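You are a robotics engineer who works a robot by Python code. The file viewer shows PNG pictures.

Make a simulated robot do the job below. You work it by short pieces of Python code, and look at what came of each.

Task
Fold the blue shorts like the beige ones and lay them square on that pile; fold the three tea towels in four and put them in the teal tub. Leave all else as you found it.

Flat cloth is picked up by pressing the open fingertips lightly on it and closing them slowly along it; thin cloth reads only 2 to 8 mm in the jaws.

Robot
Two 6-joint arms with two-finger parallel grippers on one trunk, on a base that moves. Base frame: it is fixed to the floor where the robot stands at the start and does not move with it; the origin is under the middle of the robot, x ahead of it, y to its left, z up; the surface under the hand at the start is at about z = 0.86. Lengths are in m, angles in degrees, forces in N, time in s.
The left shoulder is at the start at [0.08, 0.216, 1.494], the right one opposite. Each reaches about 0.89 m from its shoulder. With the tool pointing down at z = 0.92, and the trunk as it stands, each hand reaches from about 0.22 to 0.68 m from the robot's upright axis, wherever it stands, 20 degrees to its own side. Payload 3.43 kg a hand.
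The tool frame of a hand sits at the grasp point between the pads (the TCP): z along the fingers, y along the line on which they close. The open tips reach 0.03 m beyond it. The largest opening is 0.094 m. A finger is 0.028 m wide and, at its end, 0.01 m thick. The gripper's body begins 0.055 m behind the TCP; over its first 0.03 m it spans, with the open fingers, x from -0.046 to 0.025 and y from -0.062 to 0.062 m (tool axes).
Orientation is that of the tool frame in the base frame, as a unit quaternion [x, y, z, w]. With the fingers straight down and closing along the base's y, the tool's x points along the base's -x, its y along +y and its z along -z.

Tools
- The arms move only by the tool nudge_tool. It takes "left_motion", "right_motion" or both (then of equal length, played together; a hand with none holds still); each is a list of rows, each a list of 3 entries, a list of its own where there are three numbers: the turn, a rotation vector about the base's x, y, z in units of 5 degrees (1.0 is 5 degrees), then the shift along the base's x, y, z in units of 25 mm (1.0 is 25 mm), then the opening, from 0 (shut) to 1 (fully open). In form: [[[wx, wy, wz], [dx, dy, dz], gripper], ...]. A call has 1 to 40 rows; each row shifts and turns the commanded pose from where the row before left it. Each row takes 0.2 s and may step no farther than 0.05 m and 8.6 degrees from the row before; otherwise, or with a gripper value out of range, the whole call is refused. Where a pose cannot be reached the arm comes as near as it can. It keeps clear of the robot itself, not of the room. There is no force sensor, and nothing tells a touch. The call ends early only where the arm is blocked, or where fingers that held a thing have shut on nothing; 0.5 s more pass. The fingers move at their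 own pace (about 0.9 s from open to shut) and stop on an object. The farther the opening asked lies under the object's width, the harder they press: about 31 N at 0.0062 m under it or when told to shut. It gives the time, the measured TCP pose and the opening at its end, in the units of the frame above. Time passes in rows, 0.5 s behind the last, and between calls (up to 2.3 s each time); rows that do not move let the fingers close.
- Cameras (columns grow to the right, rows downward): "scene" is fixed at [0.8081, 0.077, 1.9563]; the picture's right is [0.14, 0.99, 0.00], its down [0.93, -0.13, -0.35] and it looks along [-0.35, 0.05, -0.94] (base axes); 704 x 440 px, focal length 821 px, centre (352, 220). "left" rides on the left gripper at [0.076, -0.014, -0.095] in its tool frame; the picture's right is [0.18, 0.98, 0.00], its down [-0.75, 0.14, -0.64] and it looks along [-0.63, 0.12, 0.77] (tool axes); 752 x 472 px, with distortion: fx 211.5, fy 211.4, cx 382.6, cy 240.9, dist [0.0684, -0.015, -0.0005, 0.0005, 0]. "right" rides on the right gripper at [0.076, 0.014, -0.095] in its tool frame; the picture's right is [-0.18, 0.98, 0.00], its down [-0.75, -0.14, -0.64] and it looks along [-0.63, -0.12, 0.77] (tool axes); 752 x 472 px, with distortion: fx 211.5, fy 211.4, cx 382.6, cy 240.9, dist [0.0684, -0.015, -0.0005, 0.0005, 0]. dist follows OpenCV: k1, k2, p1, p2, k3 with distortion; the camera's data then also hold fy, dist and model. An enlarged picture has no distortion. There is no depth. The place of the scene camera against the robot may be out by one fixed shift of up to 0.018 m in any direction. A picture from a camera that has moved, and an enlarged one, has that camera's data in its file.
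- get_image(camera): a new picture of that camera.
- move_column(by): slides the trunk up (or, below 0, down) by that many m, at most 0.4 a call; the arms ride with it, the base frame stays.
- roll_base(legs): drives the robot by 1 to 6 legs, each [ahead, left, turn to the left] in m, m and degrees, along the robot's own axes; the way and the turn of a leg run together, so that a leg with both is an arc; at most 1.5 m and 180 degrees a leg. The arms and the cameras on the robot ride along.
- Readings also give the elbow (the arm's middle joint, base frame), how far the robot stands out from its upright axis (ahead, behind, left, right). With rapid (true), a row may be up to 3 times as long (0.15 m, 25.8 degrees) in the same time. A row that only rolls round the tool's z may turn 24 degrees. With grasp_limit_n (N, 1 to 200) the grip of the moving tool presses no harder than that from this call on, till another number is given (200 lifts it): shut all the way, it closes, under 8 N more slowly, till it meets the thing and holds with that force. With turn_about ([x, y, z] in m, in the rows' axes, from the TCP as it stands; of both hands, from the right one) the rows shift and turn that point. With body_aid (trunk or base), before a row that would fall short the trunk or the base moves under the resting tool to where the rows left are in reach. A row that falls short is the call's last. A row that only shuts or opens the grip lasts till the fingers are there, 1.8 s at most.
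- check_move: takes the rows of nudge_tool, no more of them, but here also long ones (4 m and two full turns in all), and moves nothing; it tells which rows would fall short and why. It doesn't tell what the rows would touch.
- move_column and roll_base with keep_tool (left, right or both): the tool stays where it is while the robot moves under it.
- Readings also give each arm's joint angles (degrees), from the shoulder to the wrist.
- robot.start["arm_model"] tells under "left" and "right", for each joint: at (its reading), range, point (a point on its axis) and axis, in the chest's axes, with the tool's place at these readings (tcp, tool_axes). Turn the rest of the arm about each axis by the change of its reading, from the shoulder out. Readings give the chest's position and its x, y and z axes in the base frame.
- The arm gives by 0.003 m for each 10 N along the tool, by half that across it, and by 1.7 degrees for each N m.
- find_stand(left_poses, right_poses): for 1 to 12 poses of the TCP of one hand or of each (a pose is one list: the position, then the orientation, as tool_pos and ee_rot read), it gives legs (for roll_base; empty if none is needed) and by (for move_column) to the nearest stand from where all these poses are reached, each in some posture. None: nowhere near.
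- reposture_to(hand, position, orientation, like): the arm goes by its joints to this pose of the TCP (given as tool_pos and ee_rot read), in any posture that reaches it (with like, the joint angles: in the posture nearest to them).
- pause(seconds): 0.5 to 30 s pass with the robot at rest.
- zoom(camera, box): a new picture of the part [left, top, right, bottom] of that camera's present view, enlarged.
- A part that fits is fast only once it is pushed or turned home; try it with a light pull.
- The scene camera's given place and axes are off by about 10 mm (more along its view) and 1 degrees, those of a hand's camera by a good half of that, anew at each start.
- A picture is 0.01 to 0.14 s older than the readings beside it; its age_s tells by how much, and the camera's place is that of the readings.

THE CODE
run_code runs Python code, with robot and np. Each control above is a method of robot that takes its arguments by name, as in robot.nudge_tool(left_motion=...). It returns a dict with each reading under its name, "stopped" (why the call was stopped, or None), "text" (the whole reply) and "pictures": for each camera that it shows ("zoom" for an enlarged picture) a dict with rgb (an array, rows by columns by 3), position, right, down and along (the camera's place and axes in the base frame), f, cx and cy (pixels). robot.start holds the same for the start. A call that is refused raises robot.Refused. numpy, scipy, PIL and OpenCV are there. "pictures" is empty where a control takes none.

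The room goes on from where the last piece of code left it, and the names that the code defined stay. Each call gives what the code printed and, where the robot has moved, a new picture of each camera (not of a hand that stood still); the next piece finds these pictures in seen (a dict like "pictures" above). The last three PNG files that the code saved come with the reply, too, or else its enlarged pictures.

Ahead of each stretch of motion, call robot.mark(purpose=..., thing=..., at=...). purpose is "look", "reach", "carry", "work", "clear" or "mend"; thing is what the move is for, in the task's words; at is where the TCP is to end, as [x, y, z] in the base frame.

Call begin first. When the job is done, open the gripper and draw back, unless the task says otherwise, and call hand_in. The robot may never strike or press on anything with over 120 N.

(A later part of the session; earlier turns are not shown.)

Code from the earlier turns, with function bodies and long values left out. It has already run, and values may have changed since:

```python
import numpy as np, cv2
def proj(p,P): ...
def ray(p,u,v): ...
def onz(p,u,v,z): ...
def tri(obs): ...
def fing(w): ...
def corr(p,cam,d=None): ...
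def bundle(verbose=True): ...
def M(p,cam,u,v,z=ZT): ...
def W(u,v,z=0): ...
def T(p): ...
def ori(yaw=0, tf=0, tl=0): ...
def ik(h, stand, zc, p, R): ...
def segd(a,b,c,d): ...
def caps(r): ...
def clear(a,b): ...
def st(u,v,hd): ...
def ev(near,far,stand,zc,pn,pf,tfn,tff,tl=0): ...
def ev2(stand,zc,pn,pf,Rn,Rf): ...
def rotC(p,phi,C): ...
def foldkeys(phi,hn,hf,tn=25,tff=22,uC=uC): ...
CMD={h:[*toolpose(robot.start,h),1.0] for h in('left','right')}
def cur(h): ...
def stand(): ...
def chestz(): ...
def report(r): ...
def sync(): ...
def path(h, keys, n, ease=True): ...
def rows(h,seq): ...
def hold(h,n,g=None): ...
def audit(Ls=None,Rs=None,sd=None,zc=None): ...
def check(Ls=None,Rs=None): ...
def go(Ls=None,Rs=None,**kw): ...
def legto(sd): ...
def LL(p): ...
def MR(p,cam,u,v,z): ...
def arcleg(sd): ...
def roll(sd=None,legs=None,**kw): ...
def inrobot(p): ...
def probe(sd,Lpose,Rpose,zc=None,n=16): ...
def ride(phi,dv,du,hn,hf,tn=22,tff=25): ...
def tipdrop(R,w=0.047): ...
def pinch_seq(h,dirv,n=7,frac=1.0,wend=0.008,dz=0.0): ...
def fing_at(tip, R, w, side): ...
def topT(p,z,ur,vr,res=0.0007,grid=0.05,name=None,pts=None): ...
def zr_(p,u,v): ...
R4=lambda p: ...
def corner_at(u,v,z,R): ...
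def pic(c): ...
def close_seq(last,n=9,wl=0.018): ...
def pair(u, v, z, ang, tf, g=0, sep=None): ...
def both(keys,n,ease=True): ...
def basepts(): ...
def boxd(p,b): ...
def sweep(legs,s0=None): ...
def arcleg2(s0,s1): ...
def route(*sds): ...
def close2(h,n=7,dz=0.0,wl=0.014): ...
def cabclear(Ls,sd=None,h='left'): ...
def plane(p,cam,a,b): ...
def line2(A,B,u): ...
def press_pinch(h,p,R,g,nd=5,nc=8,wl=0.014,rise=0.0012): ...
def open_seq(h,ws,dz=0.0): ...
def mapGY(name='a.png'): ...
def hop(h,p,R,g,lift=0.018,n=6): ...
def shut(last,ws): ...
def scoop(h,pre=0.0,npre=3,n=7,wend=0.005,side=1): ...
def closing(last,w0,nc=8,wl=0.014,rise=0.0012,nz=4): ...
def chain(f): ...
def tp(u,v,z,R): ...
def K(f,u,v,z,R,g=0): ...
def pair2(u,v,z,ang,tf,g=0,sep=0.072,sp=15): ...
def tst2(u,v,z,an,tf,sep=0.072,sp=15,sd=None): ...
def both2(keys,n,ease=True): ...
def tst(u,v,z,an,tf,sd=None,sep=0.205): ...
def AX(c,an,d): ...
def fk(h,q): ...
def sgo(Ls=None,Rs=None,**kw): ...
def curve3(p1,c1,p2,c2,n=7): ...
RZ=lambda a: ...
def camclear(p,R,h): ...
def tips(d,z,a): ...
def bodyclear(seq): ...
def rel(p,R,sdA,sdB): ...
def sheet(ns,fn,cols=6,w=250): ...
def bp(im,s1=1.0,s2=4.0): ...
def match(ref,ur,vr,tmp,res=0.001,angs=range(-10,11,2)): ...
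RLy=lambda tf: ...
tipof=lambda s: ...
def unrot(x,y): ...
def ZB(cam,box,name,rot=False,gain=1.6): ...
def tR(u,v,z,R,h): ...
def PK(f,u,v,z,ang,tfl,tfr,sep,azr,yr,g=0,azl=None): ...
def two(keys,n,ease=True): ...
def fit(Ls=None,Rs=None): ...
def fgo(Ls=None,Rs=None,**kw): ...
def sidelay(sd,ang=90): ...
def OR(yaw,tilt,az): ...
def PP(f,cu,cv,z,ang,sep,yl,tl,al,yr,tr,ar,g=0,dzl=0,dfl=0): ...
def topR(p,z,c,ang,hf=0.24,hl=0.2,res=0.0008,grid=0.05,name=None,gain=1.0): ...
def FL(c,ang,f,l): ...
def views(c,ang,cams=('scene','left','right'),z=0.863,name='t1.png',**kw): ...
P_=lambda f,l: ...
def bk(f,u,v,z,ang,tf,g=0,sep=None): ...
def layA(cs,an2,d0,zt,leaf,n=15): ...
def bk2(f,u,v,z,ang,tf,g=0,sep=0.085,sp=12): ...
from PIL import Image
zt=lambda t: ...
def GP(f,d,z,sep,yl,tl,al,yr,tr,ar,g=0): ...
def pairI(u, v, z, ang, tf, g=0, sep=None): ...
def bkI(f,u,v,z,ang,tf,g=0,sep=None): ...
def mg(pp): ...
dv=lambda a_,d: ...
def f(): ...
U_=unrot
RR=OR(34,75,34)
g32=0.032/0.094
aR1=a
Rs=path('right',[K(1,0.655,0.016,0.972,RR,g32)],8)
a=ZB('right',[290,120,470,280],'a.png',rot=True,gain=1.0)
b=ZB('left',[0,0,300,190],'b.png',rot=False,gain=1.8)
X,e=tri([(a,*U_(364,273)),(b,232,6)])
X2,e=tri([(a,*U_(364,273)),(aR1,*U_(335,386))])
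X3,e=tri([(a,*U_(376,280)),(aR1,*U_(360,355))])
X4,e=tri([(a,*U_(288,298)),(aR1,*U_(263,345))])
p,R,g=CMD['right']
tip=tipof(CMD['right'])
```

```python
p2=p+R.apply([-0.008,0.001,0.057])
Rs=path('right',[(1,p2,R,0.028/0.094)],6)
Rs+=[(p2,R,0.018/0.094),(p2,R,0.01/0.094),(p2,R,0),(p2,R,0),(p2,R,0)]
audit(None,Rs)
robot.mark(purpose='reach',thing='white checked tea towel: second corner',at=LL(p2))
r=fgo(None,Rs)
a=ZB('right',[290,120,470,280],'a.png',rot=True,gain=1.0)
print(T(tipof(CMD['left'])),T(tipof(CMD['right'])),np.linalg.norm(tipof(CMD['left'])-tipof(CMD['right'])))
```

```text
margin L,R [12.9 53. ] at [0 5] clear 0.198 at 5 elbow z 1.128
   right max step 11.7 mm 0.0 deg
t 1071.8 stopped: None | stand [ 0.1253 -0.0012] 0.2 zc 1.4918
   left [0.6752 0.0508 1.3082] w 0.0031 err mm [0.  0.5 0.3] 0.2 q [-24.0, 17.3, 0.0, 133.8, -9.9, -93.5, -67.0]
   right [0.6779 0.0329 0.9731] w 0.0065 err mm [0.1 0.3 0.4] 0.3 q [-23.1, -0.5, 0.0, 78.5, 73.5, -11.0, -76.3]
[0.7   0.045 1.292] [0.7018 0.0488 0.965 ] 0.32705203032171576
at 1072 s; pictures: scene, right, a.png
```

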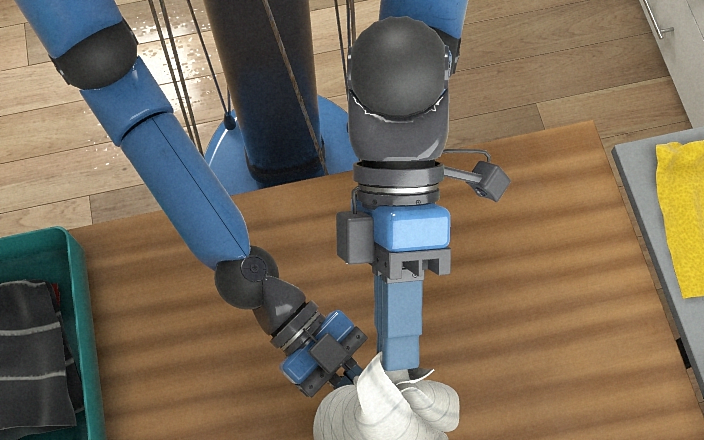

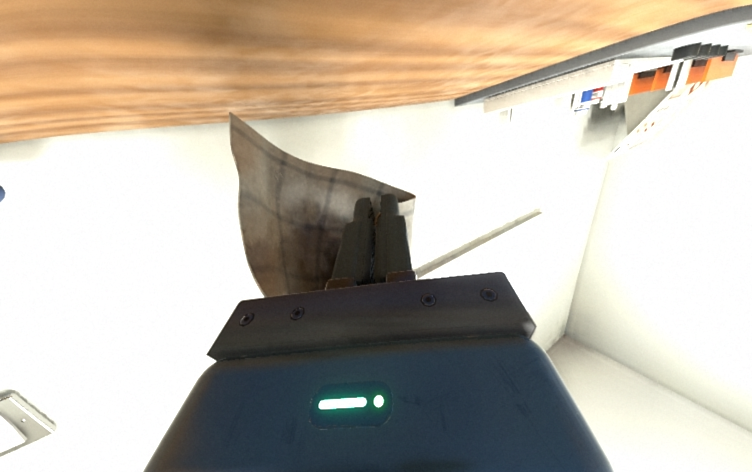

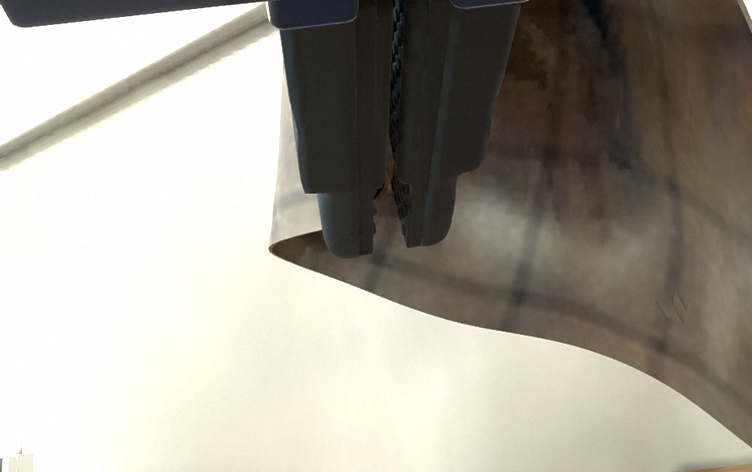

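```python
Ls=path('left',[K(1,0.715,0.06,1.275,OR(35,56,-10))],16,ease=False)
Rs=path('right',[K(0.4,0.635,0.055,0.985,OR(36,64,32)),K(0.75,0.575,0.02,1.015,OR(45,52,25)),K(1,0.555,-0.04,1.05,OR(58,46,18))],16)
audit(Ls,Rs); print([round(float(np.linalg.norm(tipof(x)-tipof(y))),3) for x,y in zip(Ls,Rs)])
robot.mark(purpose='work',thing='white checked tea towel: spread it',at=LL(Rs[-1][0]))
r=fgo(Ls,Rs)
ps=ZB('scene',[250,270,500,440],'c.png',False,1.05)
```

```text
margin L,R [13.  17.4] at [ 0 15] clear 0.112 at 11 elbow z 1.128
   left max step 1.6 mm 7.4 deg
   right max step 18.0 mm 4.3 deg
[0.325, 0.322, 0.32, 0.317, 0.314, 0.311, 0.308, 0.306, 0.304, 0.303, 0.301, 0.298, 0.296, 0.295, 0.294, 0.294]
t 1075.5 stopped: None | stand [ 0.1253 -0.0012] 0.2 zc 1.4918
   left [0.6907 0.0647 1.2928] w 0.0029 err mm [0.2 0.4 1. ] 0.2 q [-21.8, 17.5, 0.0, 130.6, -9.8, -92.7, 51.1]
   right [ 0.5346 -0.0472  1.0714] w 0.0065 err mm [ 0.2 -0.5  0.6] 0.4 q [-31.6, -19.6, 0.0, 130.1, -10.6, -65.8, -26.2]
at 1076 s; pictures: scene, right, left, c.png
```

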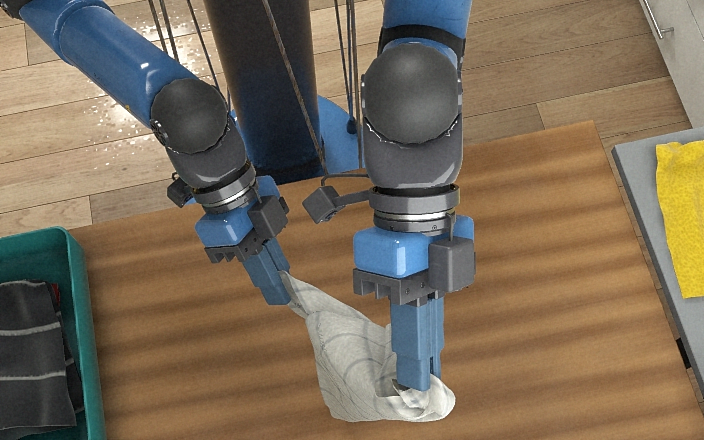

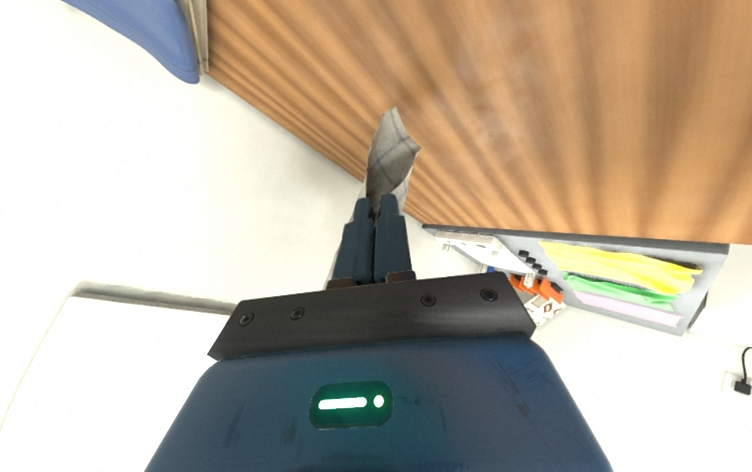

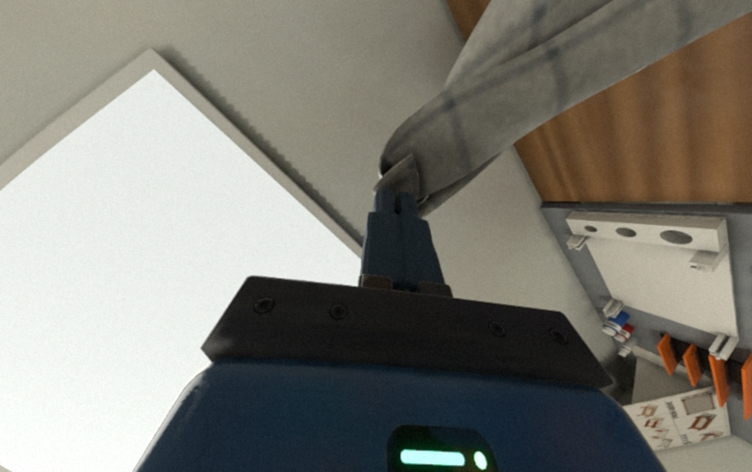

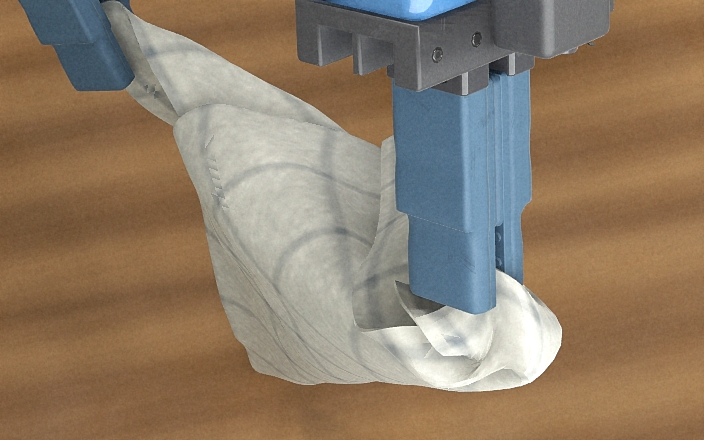

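```python
b=ZB('left',[360,0,752,235],'b.png',rot=False,gain=1.9)
a=ZB('right',[310,90,450,290],'a.png',rot=True,gain=1.0)
ps=ZB('scene',[270,260,470,430],'c.png',False,1.05)
```

```text
at 1077 s; pictures: b.png, a.png, c.png
```

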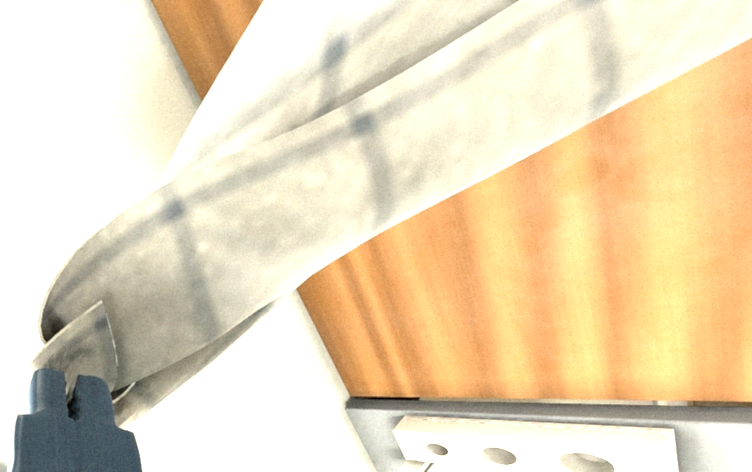

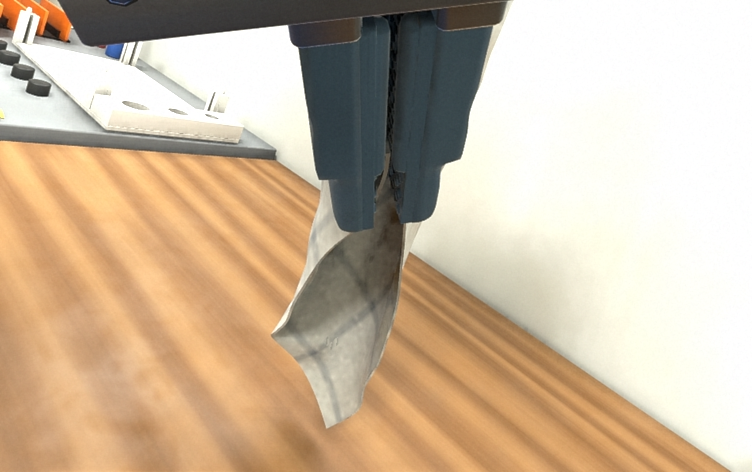

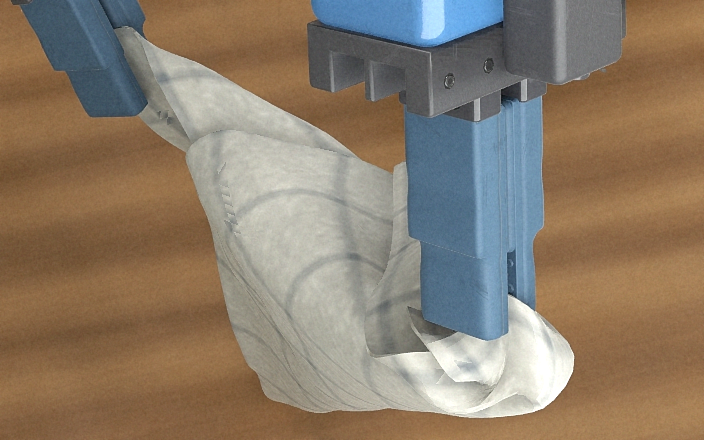

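```python
print(T(tipof(CMD['left'])),T(tipof(CMD['right'])))
print('band edge'); 
for x in curve3(ps,[(369,352),(365,312),(380,285),(396,255),(394,210),(393,166)],b,[(44,320),(70,255),(120,213),(200,172),(300,128),(400,78),(520,0)],n=6): print(x)
for nm,xy in(('hood low',(188,152)),('hood top',(330,152)),('hood end',(392,172)),('band end',(395,165))):
    print(nm,[np.round(T(onz(ps,*xy,z))[:2],3).tolist() for z in(1.04,1.08,1.12,1.16)])
A_=tipof(CMD['right']); B_=tipof(CMD['left'])
print('hem chord in scene zoom',[np.round(proj(ps,A_+(B_-A_)*s)).tolist() for s in np.linspace(0,1,6)])
print('hem chord in left zoom',[np.round(proj(b,A_+(B_-A_)*s)).tolist() for s in np.linspace(0,1,6)])
Image.fromarray(np.clip(pic('left')['rgb'][:240,360:]*1.35,0,255).astype(np.uint8)).resize((1176,720),Image.LANCZOS).save('b.png')
```

```text
[0.715 0.06  1.275] [ 0.555 -0.04   1.05 ]
band edge
(array([0.7131, 0.0263, 1.2402]), 0.0002)
(array([0.6971, 0.0288, 1.2224]), 0.0001)
(array([0.6846, 0.0379, 1.1956]), 0.0)
(array([0.6697, 0.0485, 1.1647]), 0.0)
(array([0.6503, 0.0519, 1.1503]), 0.001)
(array([0.6398, 0.0501, 1.1744]), 0.0043)
hood low [[0.582, -0.02], [0.593, -0.02], [0.603, -0.019], [0.613, -0.019]]
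hood top [[0.596, 0.041], [0.606, 0.038], [0.615, 0.036], [0.625, 0.034]]
hood end [[0.611, 0.065], [0.62, 0.062], [0.629, 0.058], [0.638, 0.055]]
band end [[0.608, 0.067], [0.617, 0.064], [0.626, 0.06], [0.635, 0.056]]
hem chord in scene zoom [[129.0, 97.0], [182.0, 130.0], [242.0, 168.0], [310.0, 211.0], [388.0, 260.0], [477.0, 317.0]]
hem chord in left zoom [[nan, nan], [3120.0, -4128.0], [856.0, -769.0], [382.0, -67.0], [178.0, 237.0], [63.0, 407.0]]
at 1077 s; pictures: b.png
```

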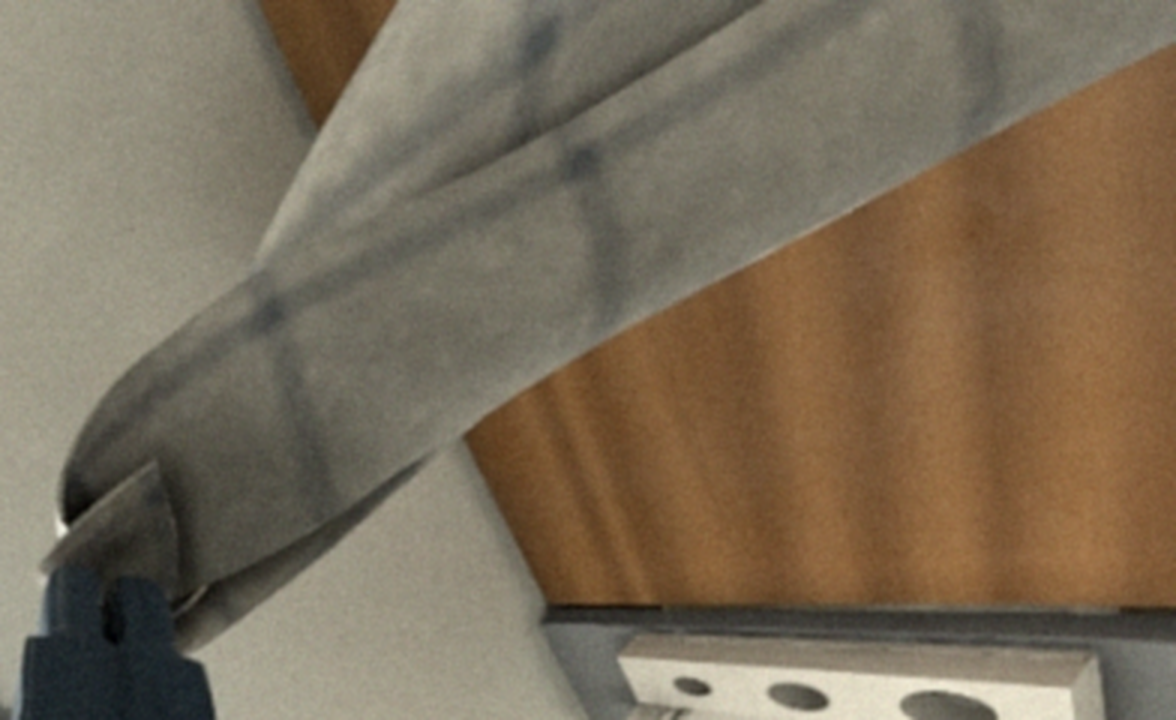

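```python
Ls=path('left',[K(0.5,0.715,0.035,1.29,OR(45,58,-12)),K(1,0.72,0.015,1.295,OR(80,58,-14))],15)
Rs=path('right',[K(0.5,0.62,0.045,0.995,OR(40,62,28)),K(1,0.675,0.085,0.985,OR(34,76,34))],15)
audit(Ls,Rs); print([round(float(np.linalg.norm(tipof(x)-tipof(y))),3) for x,y in zip(Ls,Rs)])
robot.mark(purpose='mend',thing='white checked tea towel: slip the flap off the hem',at=LL(Rs[-1][0]))
r=fgo(Ls,Rs)
ps=ZB('scene',[290,300,490,440],'c.png',False,1.05)
a=ZB('right',[230,90,520,290],'a.png',rot=True,gain=1.0)
```

```text
margin L,R [16.  19.5] at [1 0] clear 0.121 at 4 elbow z 1.128
   left max step 4.2 mm 5.7 deg
   right max step 18.0 mm 4.3 deg
[0.293, 0.294, 0.295, 0.298, 0.302, 0.306, 0.309, 0.311, 0.313, 0.316, 0.318, 0.32, 0.321, 0.321, 0.321]
t 1080.0 stopped: None | stand [ 0.1253 -0.0012] 0.2 zc 1.4918
   left [0.6955 0.0216 1.3116] w 0.0029 err mm [0.2 0.5 0.7] 0.5 q [-26.1, 21.3, 0.0, 128.0, -10.2, -92.3, 100.1]
   right [0.6514 0.0681 0.9929] w 0.0062 err mm [ 0.5 -0.6  0.6] 0.5 q [-30.4, -2.8, 0.0, 84.0, 33.8, -6.6, -34.8]
at 1081 s; pictures: scene, right, left, c.png, a.png
```

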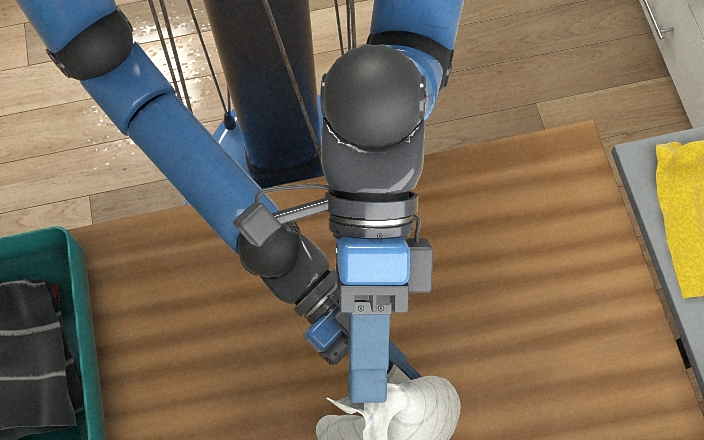

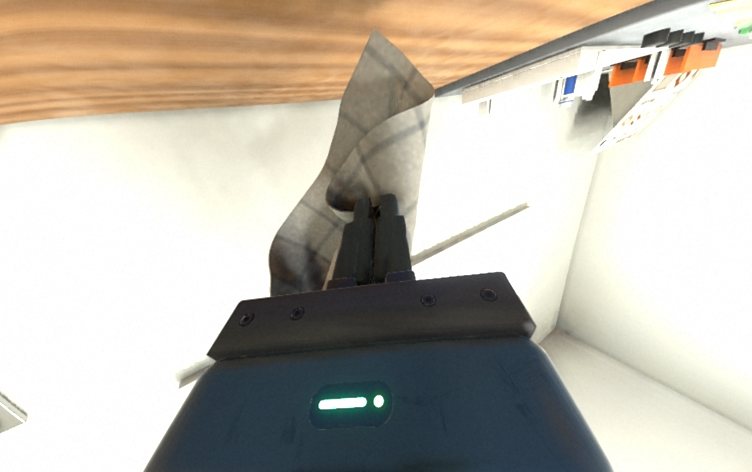

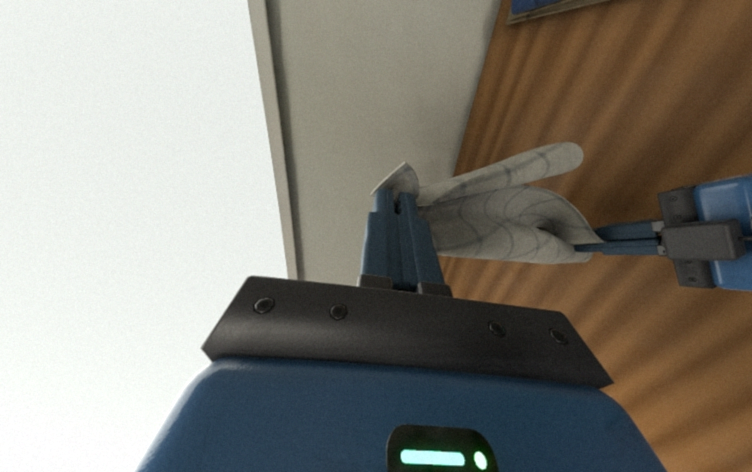

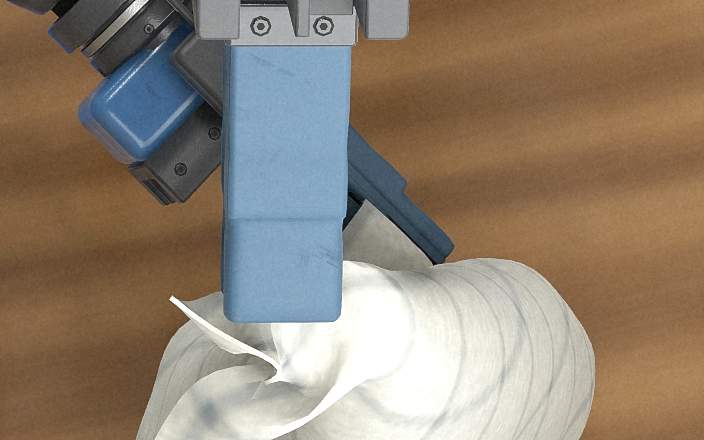

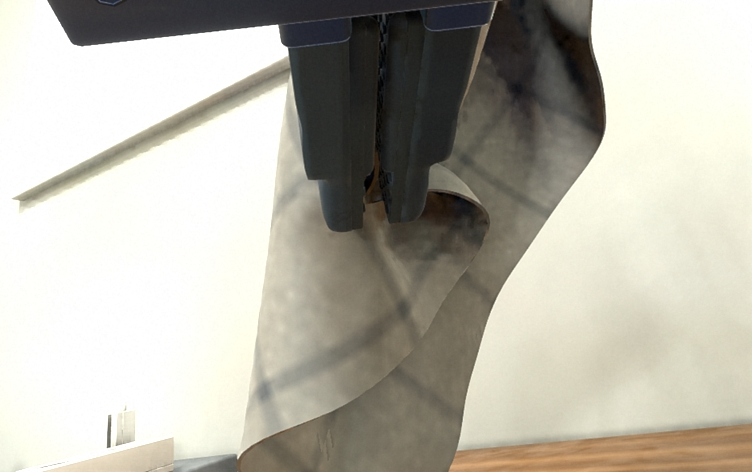

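```python
b=ZB('left',[370,125,640,290],'b.png',rot=False,gain=2.0)
```

```text
at 1085 s; pictures: b.png
```

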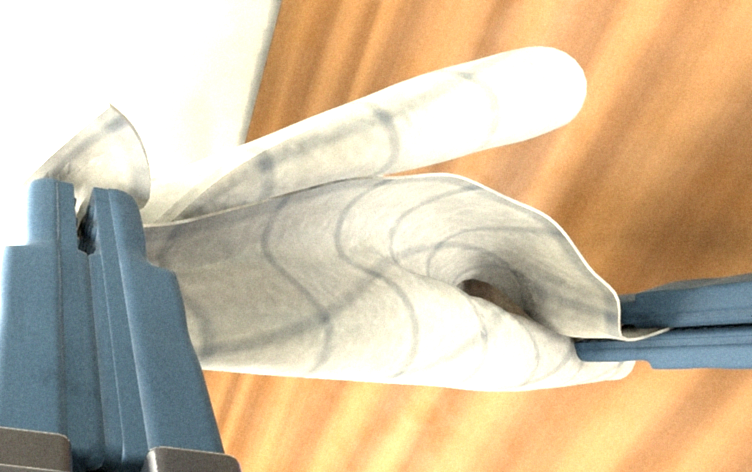

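```python
an=-22; C0=(0.567,-0.005)
e=GP(1,0.125,1.195,0.315,105,42,-20,70,40,0)
Ls=path('left',[K(0.3,0.725,0.04,1.285,OR(85,57,-14)),K(0.65,0.725,0.085,1.25,OR(97,50,-16)),e[0]],24)
Rs=path('right',[K(0.3,0.565,0.045,1.04,OR(42,54,26)),K(0.65,0.55,-0.085,1.13,OR(62,46,10)),e[1]],24)
audit(Ls,Rs); print([round(float(np.linalg.norm(tipof(x)-tipof(y))),3) for x,y in zip(Ls,Rs)]); print(min(ik('right',stand(),chestz(),p,R)['q'][0] for p,R,g in Rs))
```

```text
margin L,R [17.9 -0.6] at [ 9 17] clear 0.079 at 7 elbow z 1.128
   left max step 9.5 mm 2.5 deg
   right max step 25.4 mm 4.9 deg
[0.319, 0.317, 0.314, 0.312, 0.31, 0.306, 0.301, 0.293, 0.283, 0.273, 0.265, 0.262, 0.263, 0.267, 0.272, 0.278, 0.282, 0.287, 0.292, 0.297, 0.302, 0.307, 0.311, 0.315]
-43.23309406807593
at 1085 s; pictures: none, as the robot has not moved
```

```python
e=GP(1,0.145,1.195,0.315,105,42,-20,70,40,0)
Ls=path('left',[K(0.3,0.765,0.04,1.285,OR(85,57,-14)),K(0.65,0.785,0.095,1.255,OR(97,50,-16)),e[0]],24)
Rs=path('right',[K(0.3,0.59,0.045,1.03,OR(42,54,26)),K(0.65,0.595,-0.085,1.10,OR(62,44,10)),e[1]],24)
audit(Ls,Rs); print([round(float(np.linalg.norm(tipof(x)-tipof(y))),3) for x,y in zip(Ls,Rs)])
robot.mark(purpose='work',thing='white checked tea towel: spread it',at=LL(Rs[-1][0]))
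r=fgo(Ls,Rs)
ps=ZB('scene',[60,320,460,440],'c.png',False,1.05)
a=ZB('right',[320,20,600,290],'a.png',rot=False,gain=1.0)
b=ZB('left',[330,60,752,290],'b.png',rot=False,gain=1.7)
```

```text
margin L,R [19.1  7.2] at [ 0 20] clear 0.087 at 6 elbow z 1.128
   left max step 12.2 mm 2.5 deg
   right max step 23.8 mm 5.0 deg
[0.32, 0.319, 0.318, 0.317, 0.317, 0.316, 0.314, 0.31, 0.304, 0.299, 0.296, 0.297, 0.299, 0.303, 0.304, 0.304, 0.304, 0.304, 0.305, 0.306, 0.308, 0.31, 0.313, 0.315]
t 1090.6 stopped: None | stand [ 0.1253 -0.0012] 0.2 zc 1.4918
   left [0.7419 0.0935 1.2181] w 0.0029 err mm [ 0.3 -0.1  0.8] 0.6 q [-11.1, 22.0, 0.0, 113.9, 6.3, -94.7, 118.9]
   right [ 0.6229 -0.2056  1.218 ] w 0.0062 err mm [-0.2 -0.2  0. ] 0.2 q [-1.1, 6.0, 0.0, 139.3, -1.0, -105.2, -69.3]
at 1093 s; pictures: scene, right, left, c.png, a.png, b.png
```

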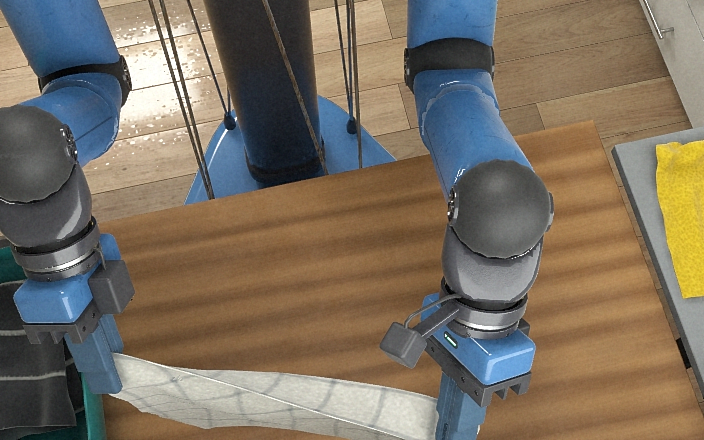

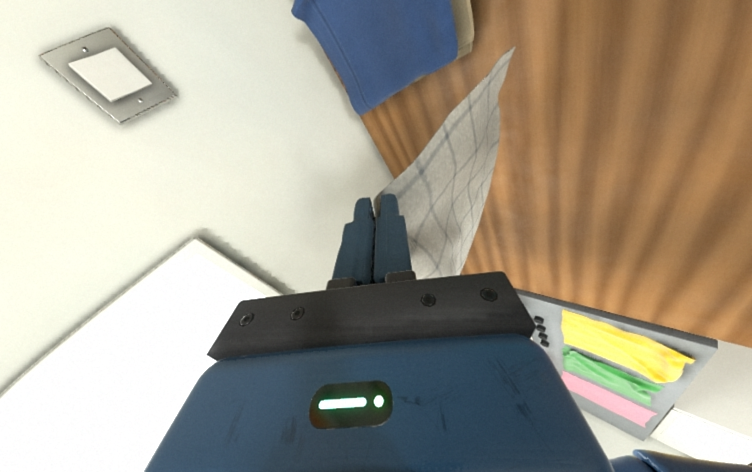

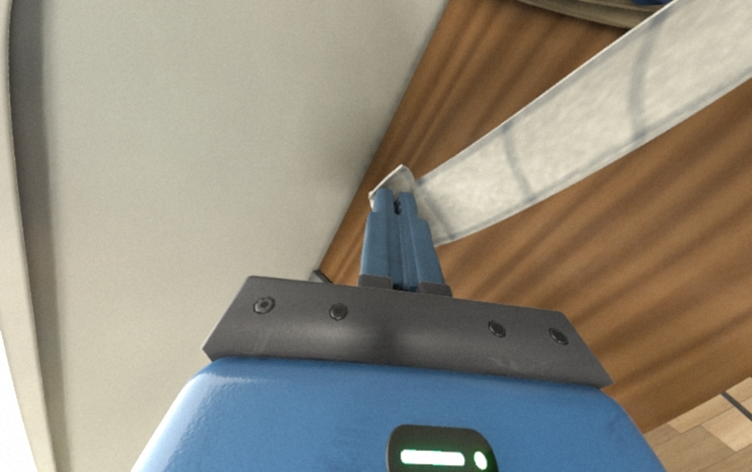

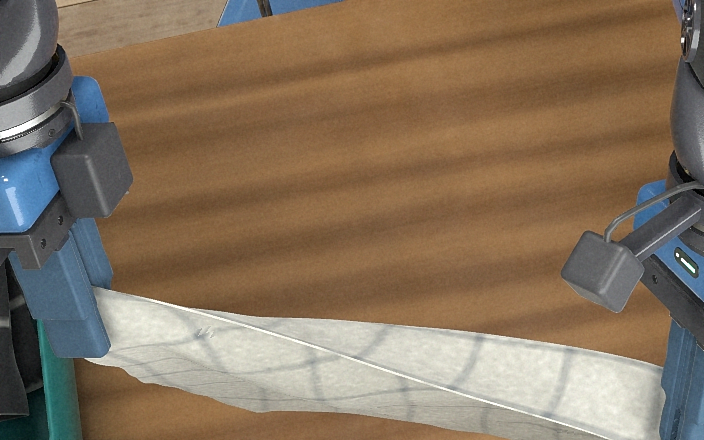

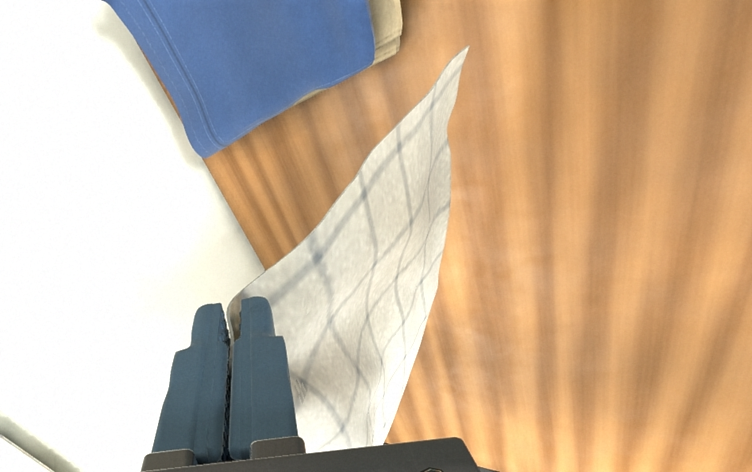

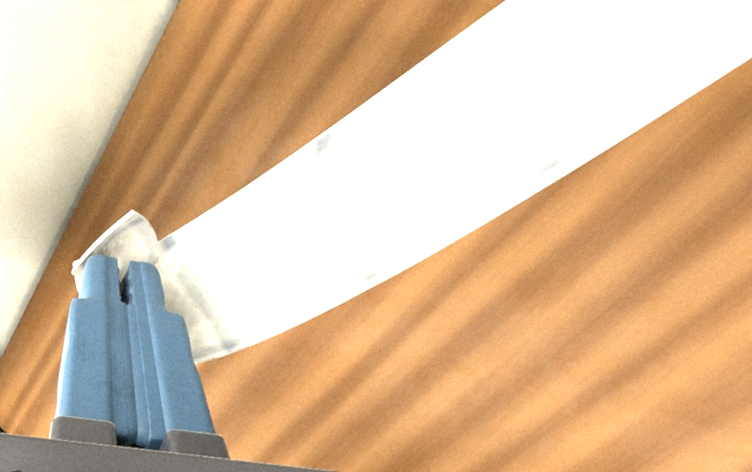

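```python
pl=corr(pic('left'),'left')
P=[]
for s_,l_ in [((570,347),(529,204)),((482,332),(637,144)),((655,364),(455,241))]:
    X,e=tri([(ps,*s_),(pl,*l_)]); print(T(X),np.round(e,4))
for s_,l_ in [((549,420),(507,124)),((455,393),(647,22))]:
    X,e=tri([(ps,*s_),(pl,*l_)]); print('fold',T(X),np.round(e,4))
print(T(tipof(CMD['left'])),T(tipof(CMD['right'])))
for z in(0.91,0.93,0.95,0.97): print(z,T(onz(a,469,46,z)),round(float(np.linalg.norm(onz(a,469,46,z)-tipof(CMD['right']))),3))
sd=stand(); zc=chestz()
for d,z in((0.145,1.17),(0.07,1.07),(-0.03,0.98),(-0.13,0.885)):
    for tl,az in((45,-60),(50,-55),(40,-45)):
        k=GP(1,d,z,0.32,az+180,tl,az,70,35,0); q=ik('left',sd,zc,k[0][1],k[0][2]); print(d,z,tl,az,round(q['m']),np.round(q['q']),end=' | ')
    print()
```

```text
[0.6943 0.0409 1.1484] [0.0013 0.0013]
[ 0.6764 -0.0054  1.1566] [0.0005 0.0005]
[0.7166 0.0806 1.187 ] [0.0019 0.0019]
fold [0.7325 0.0178 1.1882] [0.0008 0.0008]
fold [ 0.7103 -0.0259  1.196 ] [0. 0.]
[0.7604 0.0867 1.195 ] [ 0.6424 -0.2053  1.195 ]
0.91 [ 0.6451 -0.2073  0.91  ] 0.285
0.93 [ 0.6383 -0.2112  0.93  ] 0.265
0.95 [ 0.6315 -0.215   0.95  ] 0.245
0.97 [ 0.6247 -0.2189  0.97  ] 0.226
0.145 1.17 45 -60 17 [  2.  26.   0.  99.  39. -98. 133.] | 0.145 1.17 50 -55 23 [  3.  22.   0. 102.  40. -92. 136.] | 0.145 1.17 40 -45 18 [ -3.  24.   0. 105.  26. -97. 148.] | 
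0.07 1.07 45 -60 23 [  6.  10.   0. 103.  40. -92. 123.] | 0.07 1.07 50 -55 30 [  7.   7.   0. 105.  43. -85. 124.] | 0.07 1.07 40 -45 27 [  1.   7.   0. 110.  28. -88. 140.] | 
-0.03 0.98 45 -60 28 [ 15.  -5.   0. 105.  43. -87. 108.] | -0.03 0.98 50 -55 34 [ 16.  -8.   0. 105.  47. -81. 107.] | -0.03 0.98 40 -45 35 [  9. -10.   0. 112.  32. -78. 126.] | 
-0.13 0.885 45 -60 31 [ 29. -15.   0.  97.  45. -84.  85.] | -0.13 0.885 50 -55 34 [ 32. -17.   0.  96.  51. -81.  83.] | -0.13 0.885 40 -45 43 [ 23. -21.   0. 104.  39. -71. 102.] |
at 1094 s; pictures: none, as the robot has not moved
```

```python
keys=[GP(0.2,0.14,1.148,0.318,112,45,-40,70,38,-4),GP(0.42,0.09,1.112,0.32,120,47,-52,70,36,-8),GP(0.7,0.0,1.03,0.321,122,48,-56,70,33,-10),GP(1,-0.10,0.945,0.322,122,48,-56,70,28,-10)]
Ls,Rs=two(keys,20)
audit(Ls,Rs); print(ik('left',stand(),chestz(),*Ls[-1][:2])['q'],ik('right',stand(),chestz(),*Rs[-1][:2])['q'], min(camclear(p,R,'right') for p,R,g in Rs))
robot.mark(purpose='work',thing='white checked tea towel: lay it flat',at=LL(Ls[-1][0]))
r=fgo(Ls,Rs)
ps=ZB('scene',[150,210,500,440],'c.png',False,1.05)
```

```text
margin L,R [22.1  8.4] at [0 0] clear 0.208 at 0 elbow z 1.128
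   left max step 28.7 mm 4.5 deg
   right max step 28.4 mm 0.9 deg
[ 25.47540271 -15.33742933   0.         106.50269848  47.61081327
 -84.60834557  94.45759494] [-49.84894454 -32.66824735   0.         126.7127035  -24.38677517
 -80.12321392 -18.6820079 ] 0.142
t 1098.9 stopped: None | stand [ 0.1253 -0.0012] 0.2 zc 1.4918
   left [0.5221 0.2006 0.966 ] w 0.0029 err mm [-0.1  0.4  0.9] 0.5 q [24.3, -15.5, 0.0, 107.0, 47.3, -84.1, 95.4]
   right [ 0.4    -0.1149  0.9723] w 0.0062 err mm [-0.1 -0.5  0.8] 0.3 q [-48.1, -33.2, 0.0, 127.2, -24.0, -79.5, -20.7]
at 1100 s; pictures: scene, right, left, c.png
```

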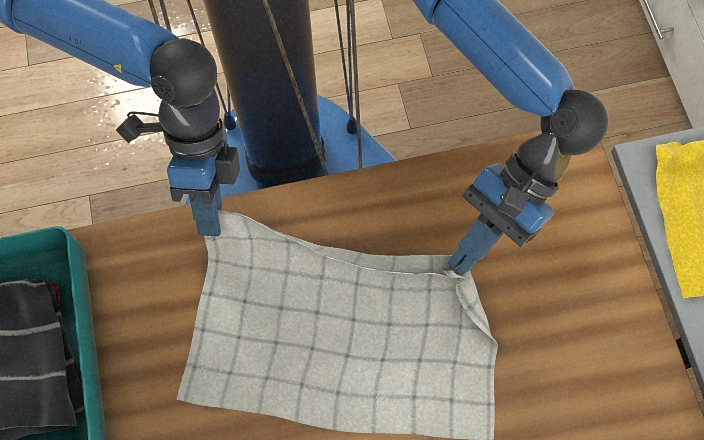

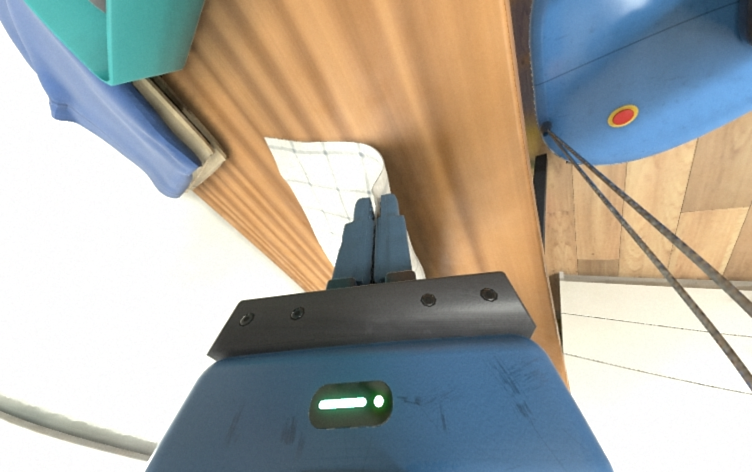

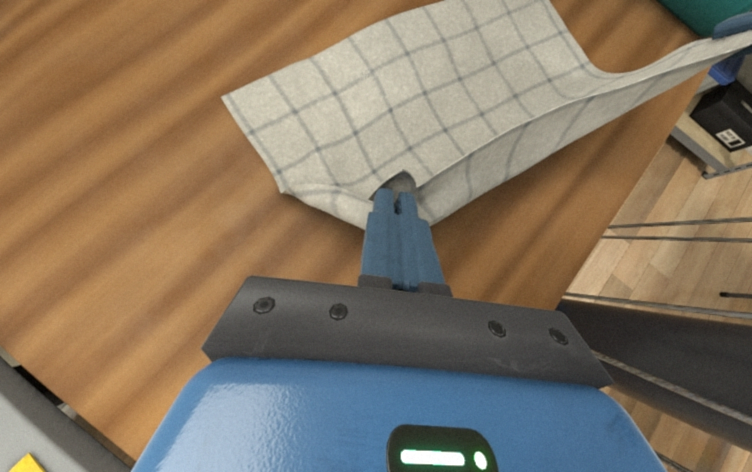

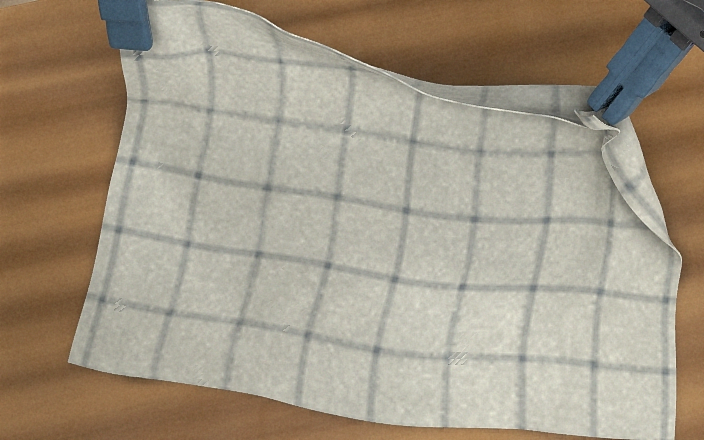

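```python
def GP2(f,dl,ll,zl,Rl,dr,lr,zr,Rr,g=0): return K(f,*FL(C0,an,dl,ll),zl,Rl,g),K(f,*FL(C0,an,dr,lr),zr,Rr,g)
keys=[GP2(0.55,-0.135,0.172,0.91,OR(120,48,-58),-0.135,-0.161,0.905,OR(70,22,-12)),GP2(1,-0.155,0.182,0.882,OR(118,46,-60),-0.152,-0.161,0.876,OR(70,16,-15))]
Ls,Rs=two(keys,9)
audit(Ls,Rs); print(ik('right',stand(),chestz(),*Rs[-1][:2])['q'])
robot.mark(purpose='work',thing='white checked tea towel: lay it flat',at=LL(Ls[-1][0]))
r=fgo(Ls,Rs)
ps=ZB('scene',[400,200,540,330],'c.png',False,1.05)
b=ZB('left',[310,120,520,280],'b.png',rot=False,gain=1.35)
views(C0,an,cams=('scene',),hf=0.22,hl=0.26,res=0.0008,gain=1.0)
```

```text
margin L,R [26.2 21.1] at [8 0] clear 0.189 at 6 elbow z 1.132
   left max step 12.0 mm 0.8 deg
   right max step 11.8 mm 1.7 deg
[-54.17024776 -29.70841492   0.         116.07717358 -15.14339184
 -80.92072356 -13.94187452]
t 1102.9 stopped: None | stand [ 0.1253 -0.0012] 0.2 zc 1.4918
   left [0.4805 0.2399 0.903 ] w 0.0023 err mm [-0.1 -0.7  0.2] 0.8 q [35.7, -14.5, 0.0, 95.5, 45.7, -88.6, 77.8]
   right [ 0.3578 -0.094   0.9053] w 0.0062 err mm [-0.1  1.2  0.5] 0.3 q [-53.0, -30.3, 0.0, 116.5, -15.1, -80.2, -15.3]
at 1104 s; pictures: scene, right, left, c.png, b.png, t1.png
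```

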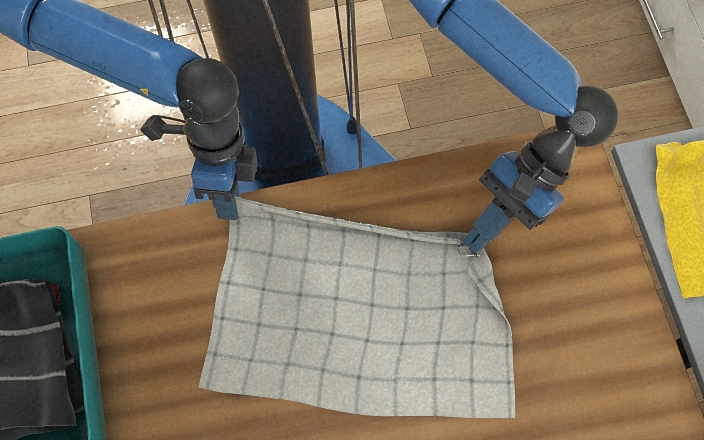

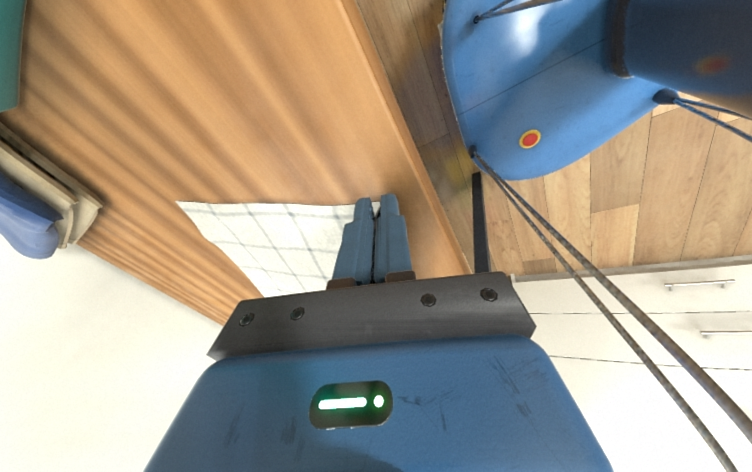

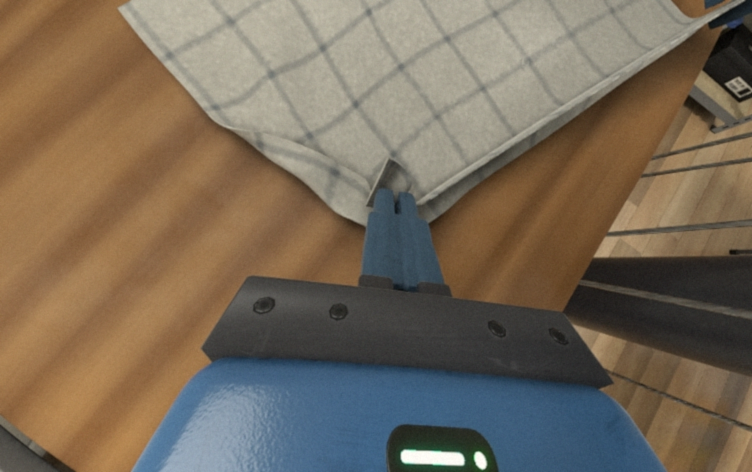

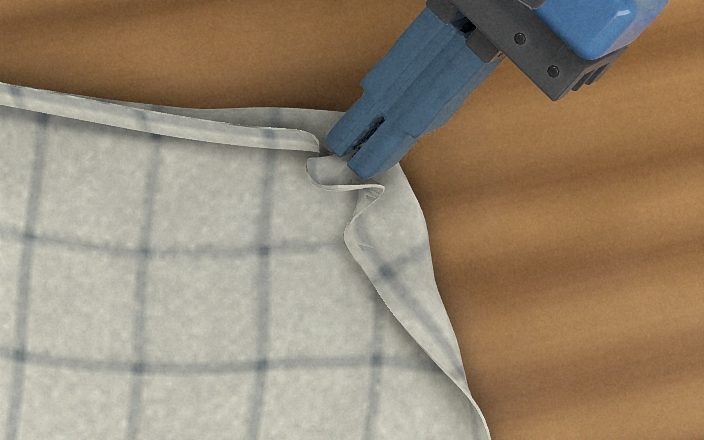

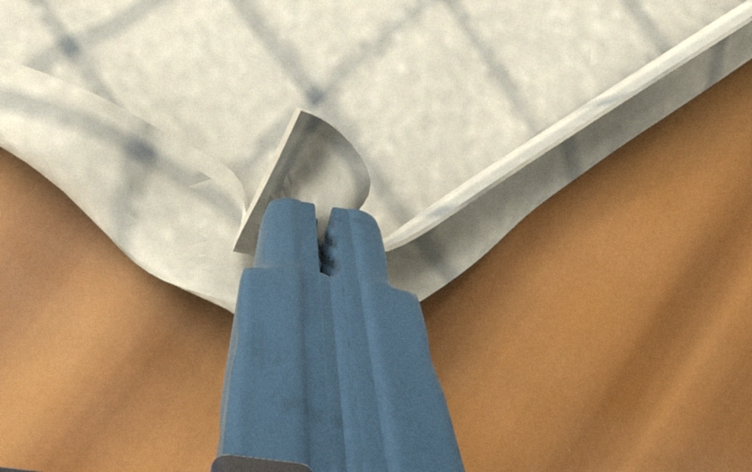

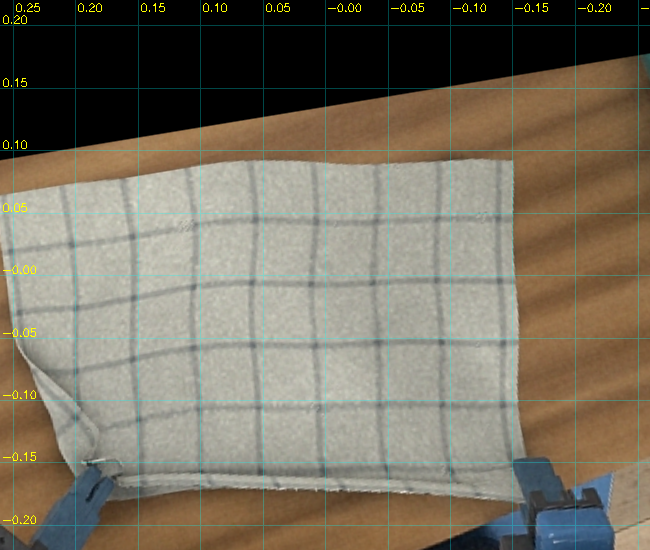

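```python
pL,RL,_=CMD['left']
Ls=[(pL,RL,0.15),(pL,RL,0.28),(pL,RL,0.3)]
def f():
    CMD['left']=list(Ls[-1])
    return path('left',[K(0.45,*FL(C0,an,-0.178,0.205),0.90,OR(112,40,-60),0.3),K(1,*FL(C0,an,-0.16,0.20),0.945,OR(100,25,-60),0.3)],7)
Ls+=chain(f); audit(Ls,None)
robot.mark(purpose='clear',thing='white checked tea towel: left corner',at=LL(Ls[-1][0]))
r=fgo(Ls,None)
ps=ZB('scene',[400,200,540,330],'c.png',False,1.05)
b=ZB('left',[260,60,520,260],'b.png',rot=False,gain=1.35)
```

```text
margin L,R [16.8 30.9] at [9 0] clear 0.187 at 5 elbow z 1.132
   left max step 17.0 mm 5.7 deg
t 1111.6 stopped: None | stand [ 0.1253 -0.0012] 0.2 zc 1.4918
   left [0.4877 0.2514 0.9737] w 0.0294 err mm [0.4 0.1 1.5] 0.4 q [23.5, -14.6, 0.0, 116.3, 24.9, -98.0, 80.9]
   right [ 0.3579 -0.0959  0.9051] w 0.006 err mm [ 0.1 -0.7  0.3] 0.3 q [-52.2, -30.3, 0.0, 116.6, -14.6, -80.5, -16.2]
at 1113 s; pictures: scene, left, c.png, b.png
```

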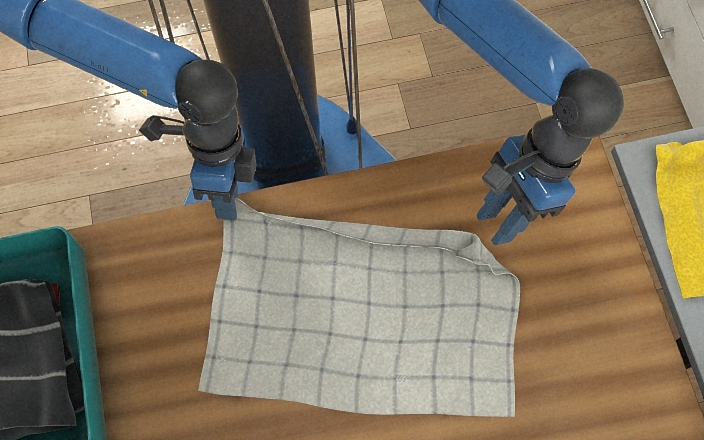

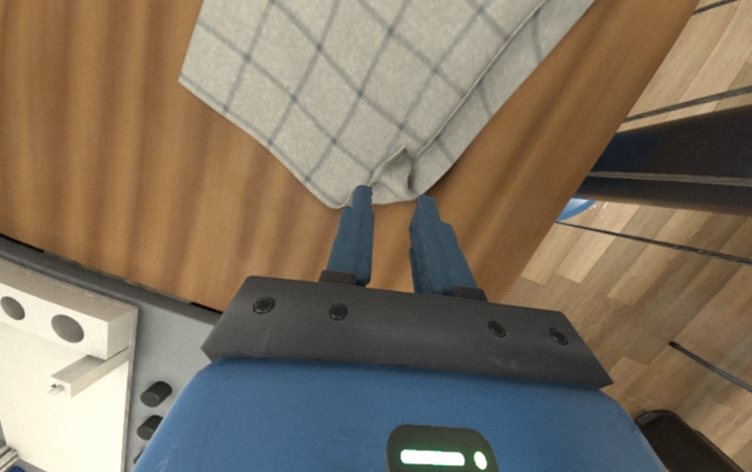

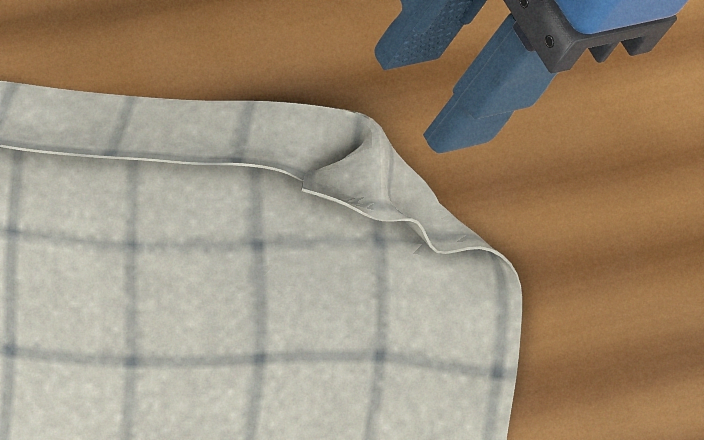

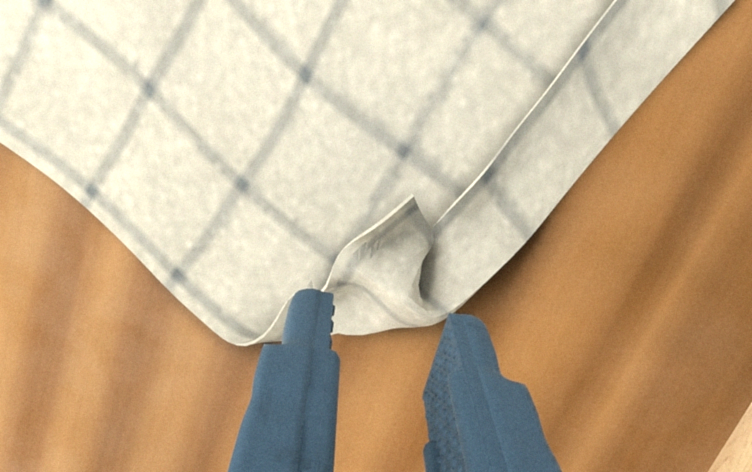

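```python
def fl(X):
    t=T(X); d=t[:2]-np.array(C0); ca,sa=np.cos(np.radians(an)),np.sin(np.radians(an)); return np.round([d[0]*ca+d[1]*sa,-d[0]*sa+d[1]*ca,t[2]],4)
for nm,s_,l_ in [('tip',(303,189),(413,196)),('mark',(358,203),(368,249)),('near hem at grid',(241,161),(485,177)),('pleat',(362,117),(438,310)),('base grid',(257,245),(403,152)),('base grid2',(381,354),(243,185))]:
    X,e=tri([(ps,*s_),(b,*l_)]); print(nm,T(X),fl(X),np.round(e,4))
print('left hem')
for x in curve3(b,[(413,196),(375,222),(345,245),(330,270),(325,290)],ps,[(303,189),(340,203),(375,218),(400,220),(418,225),(437,251),(480,249)],n=5): print(fl(W(*x[0])),x[1])
```

```text
tip [0.5021 0.194  0.8885] [-0.1347  0.1602  0.8885] [0.0004 0.0004]
mark [0.5108 0.216  0.8808] [-0.1349  0.1839  0.8808] [0. 0.]
near hem at grid [0.4797 0.1758 0.8716] [-0.1487  0.1349  0.8716] [0.0005 0.0005]
pleat [0.477  0.2269 0.8845] [-0.1703  0.1813  0.8845] [0.0004 0.0004]
base grid [0.5127 0.1756 0.8581] [-0.118   0.1471  0.8581] [0. 0.]
base grid2 [0.5691 0.2111 0.8633] [-0.079   0.2012  0.8633] [0.0006 0.0006]
left hem
[-0.1347  0.1602  0.8885] 0.0004
[-0.131   0.1755  0.8891] 0.0002
[-0.1281  0.1889  0.8869] 0.0003
[-0.1296  0.1993  0.8829] 0.0001
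[-0.1324  0.2074  0.8733] 0.0001
at 1113 s; pictures: none, as the robot has not moved
```

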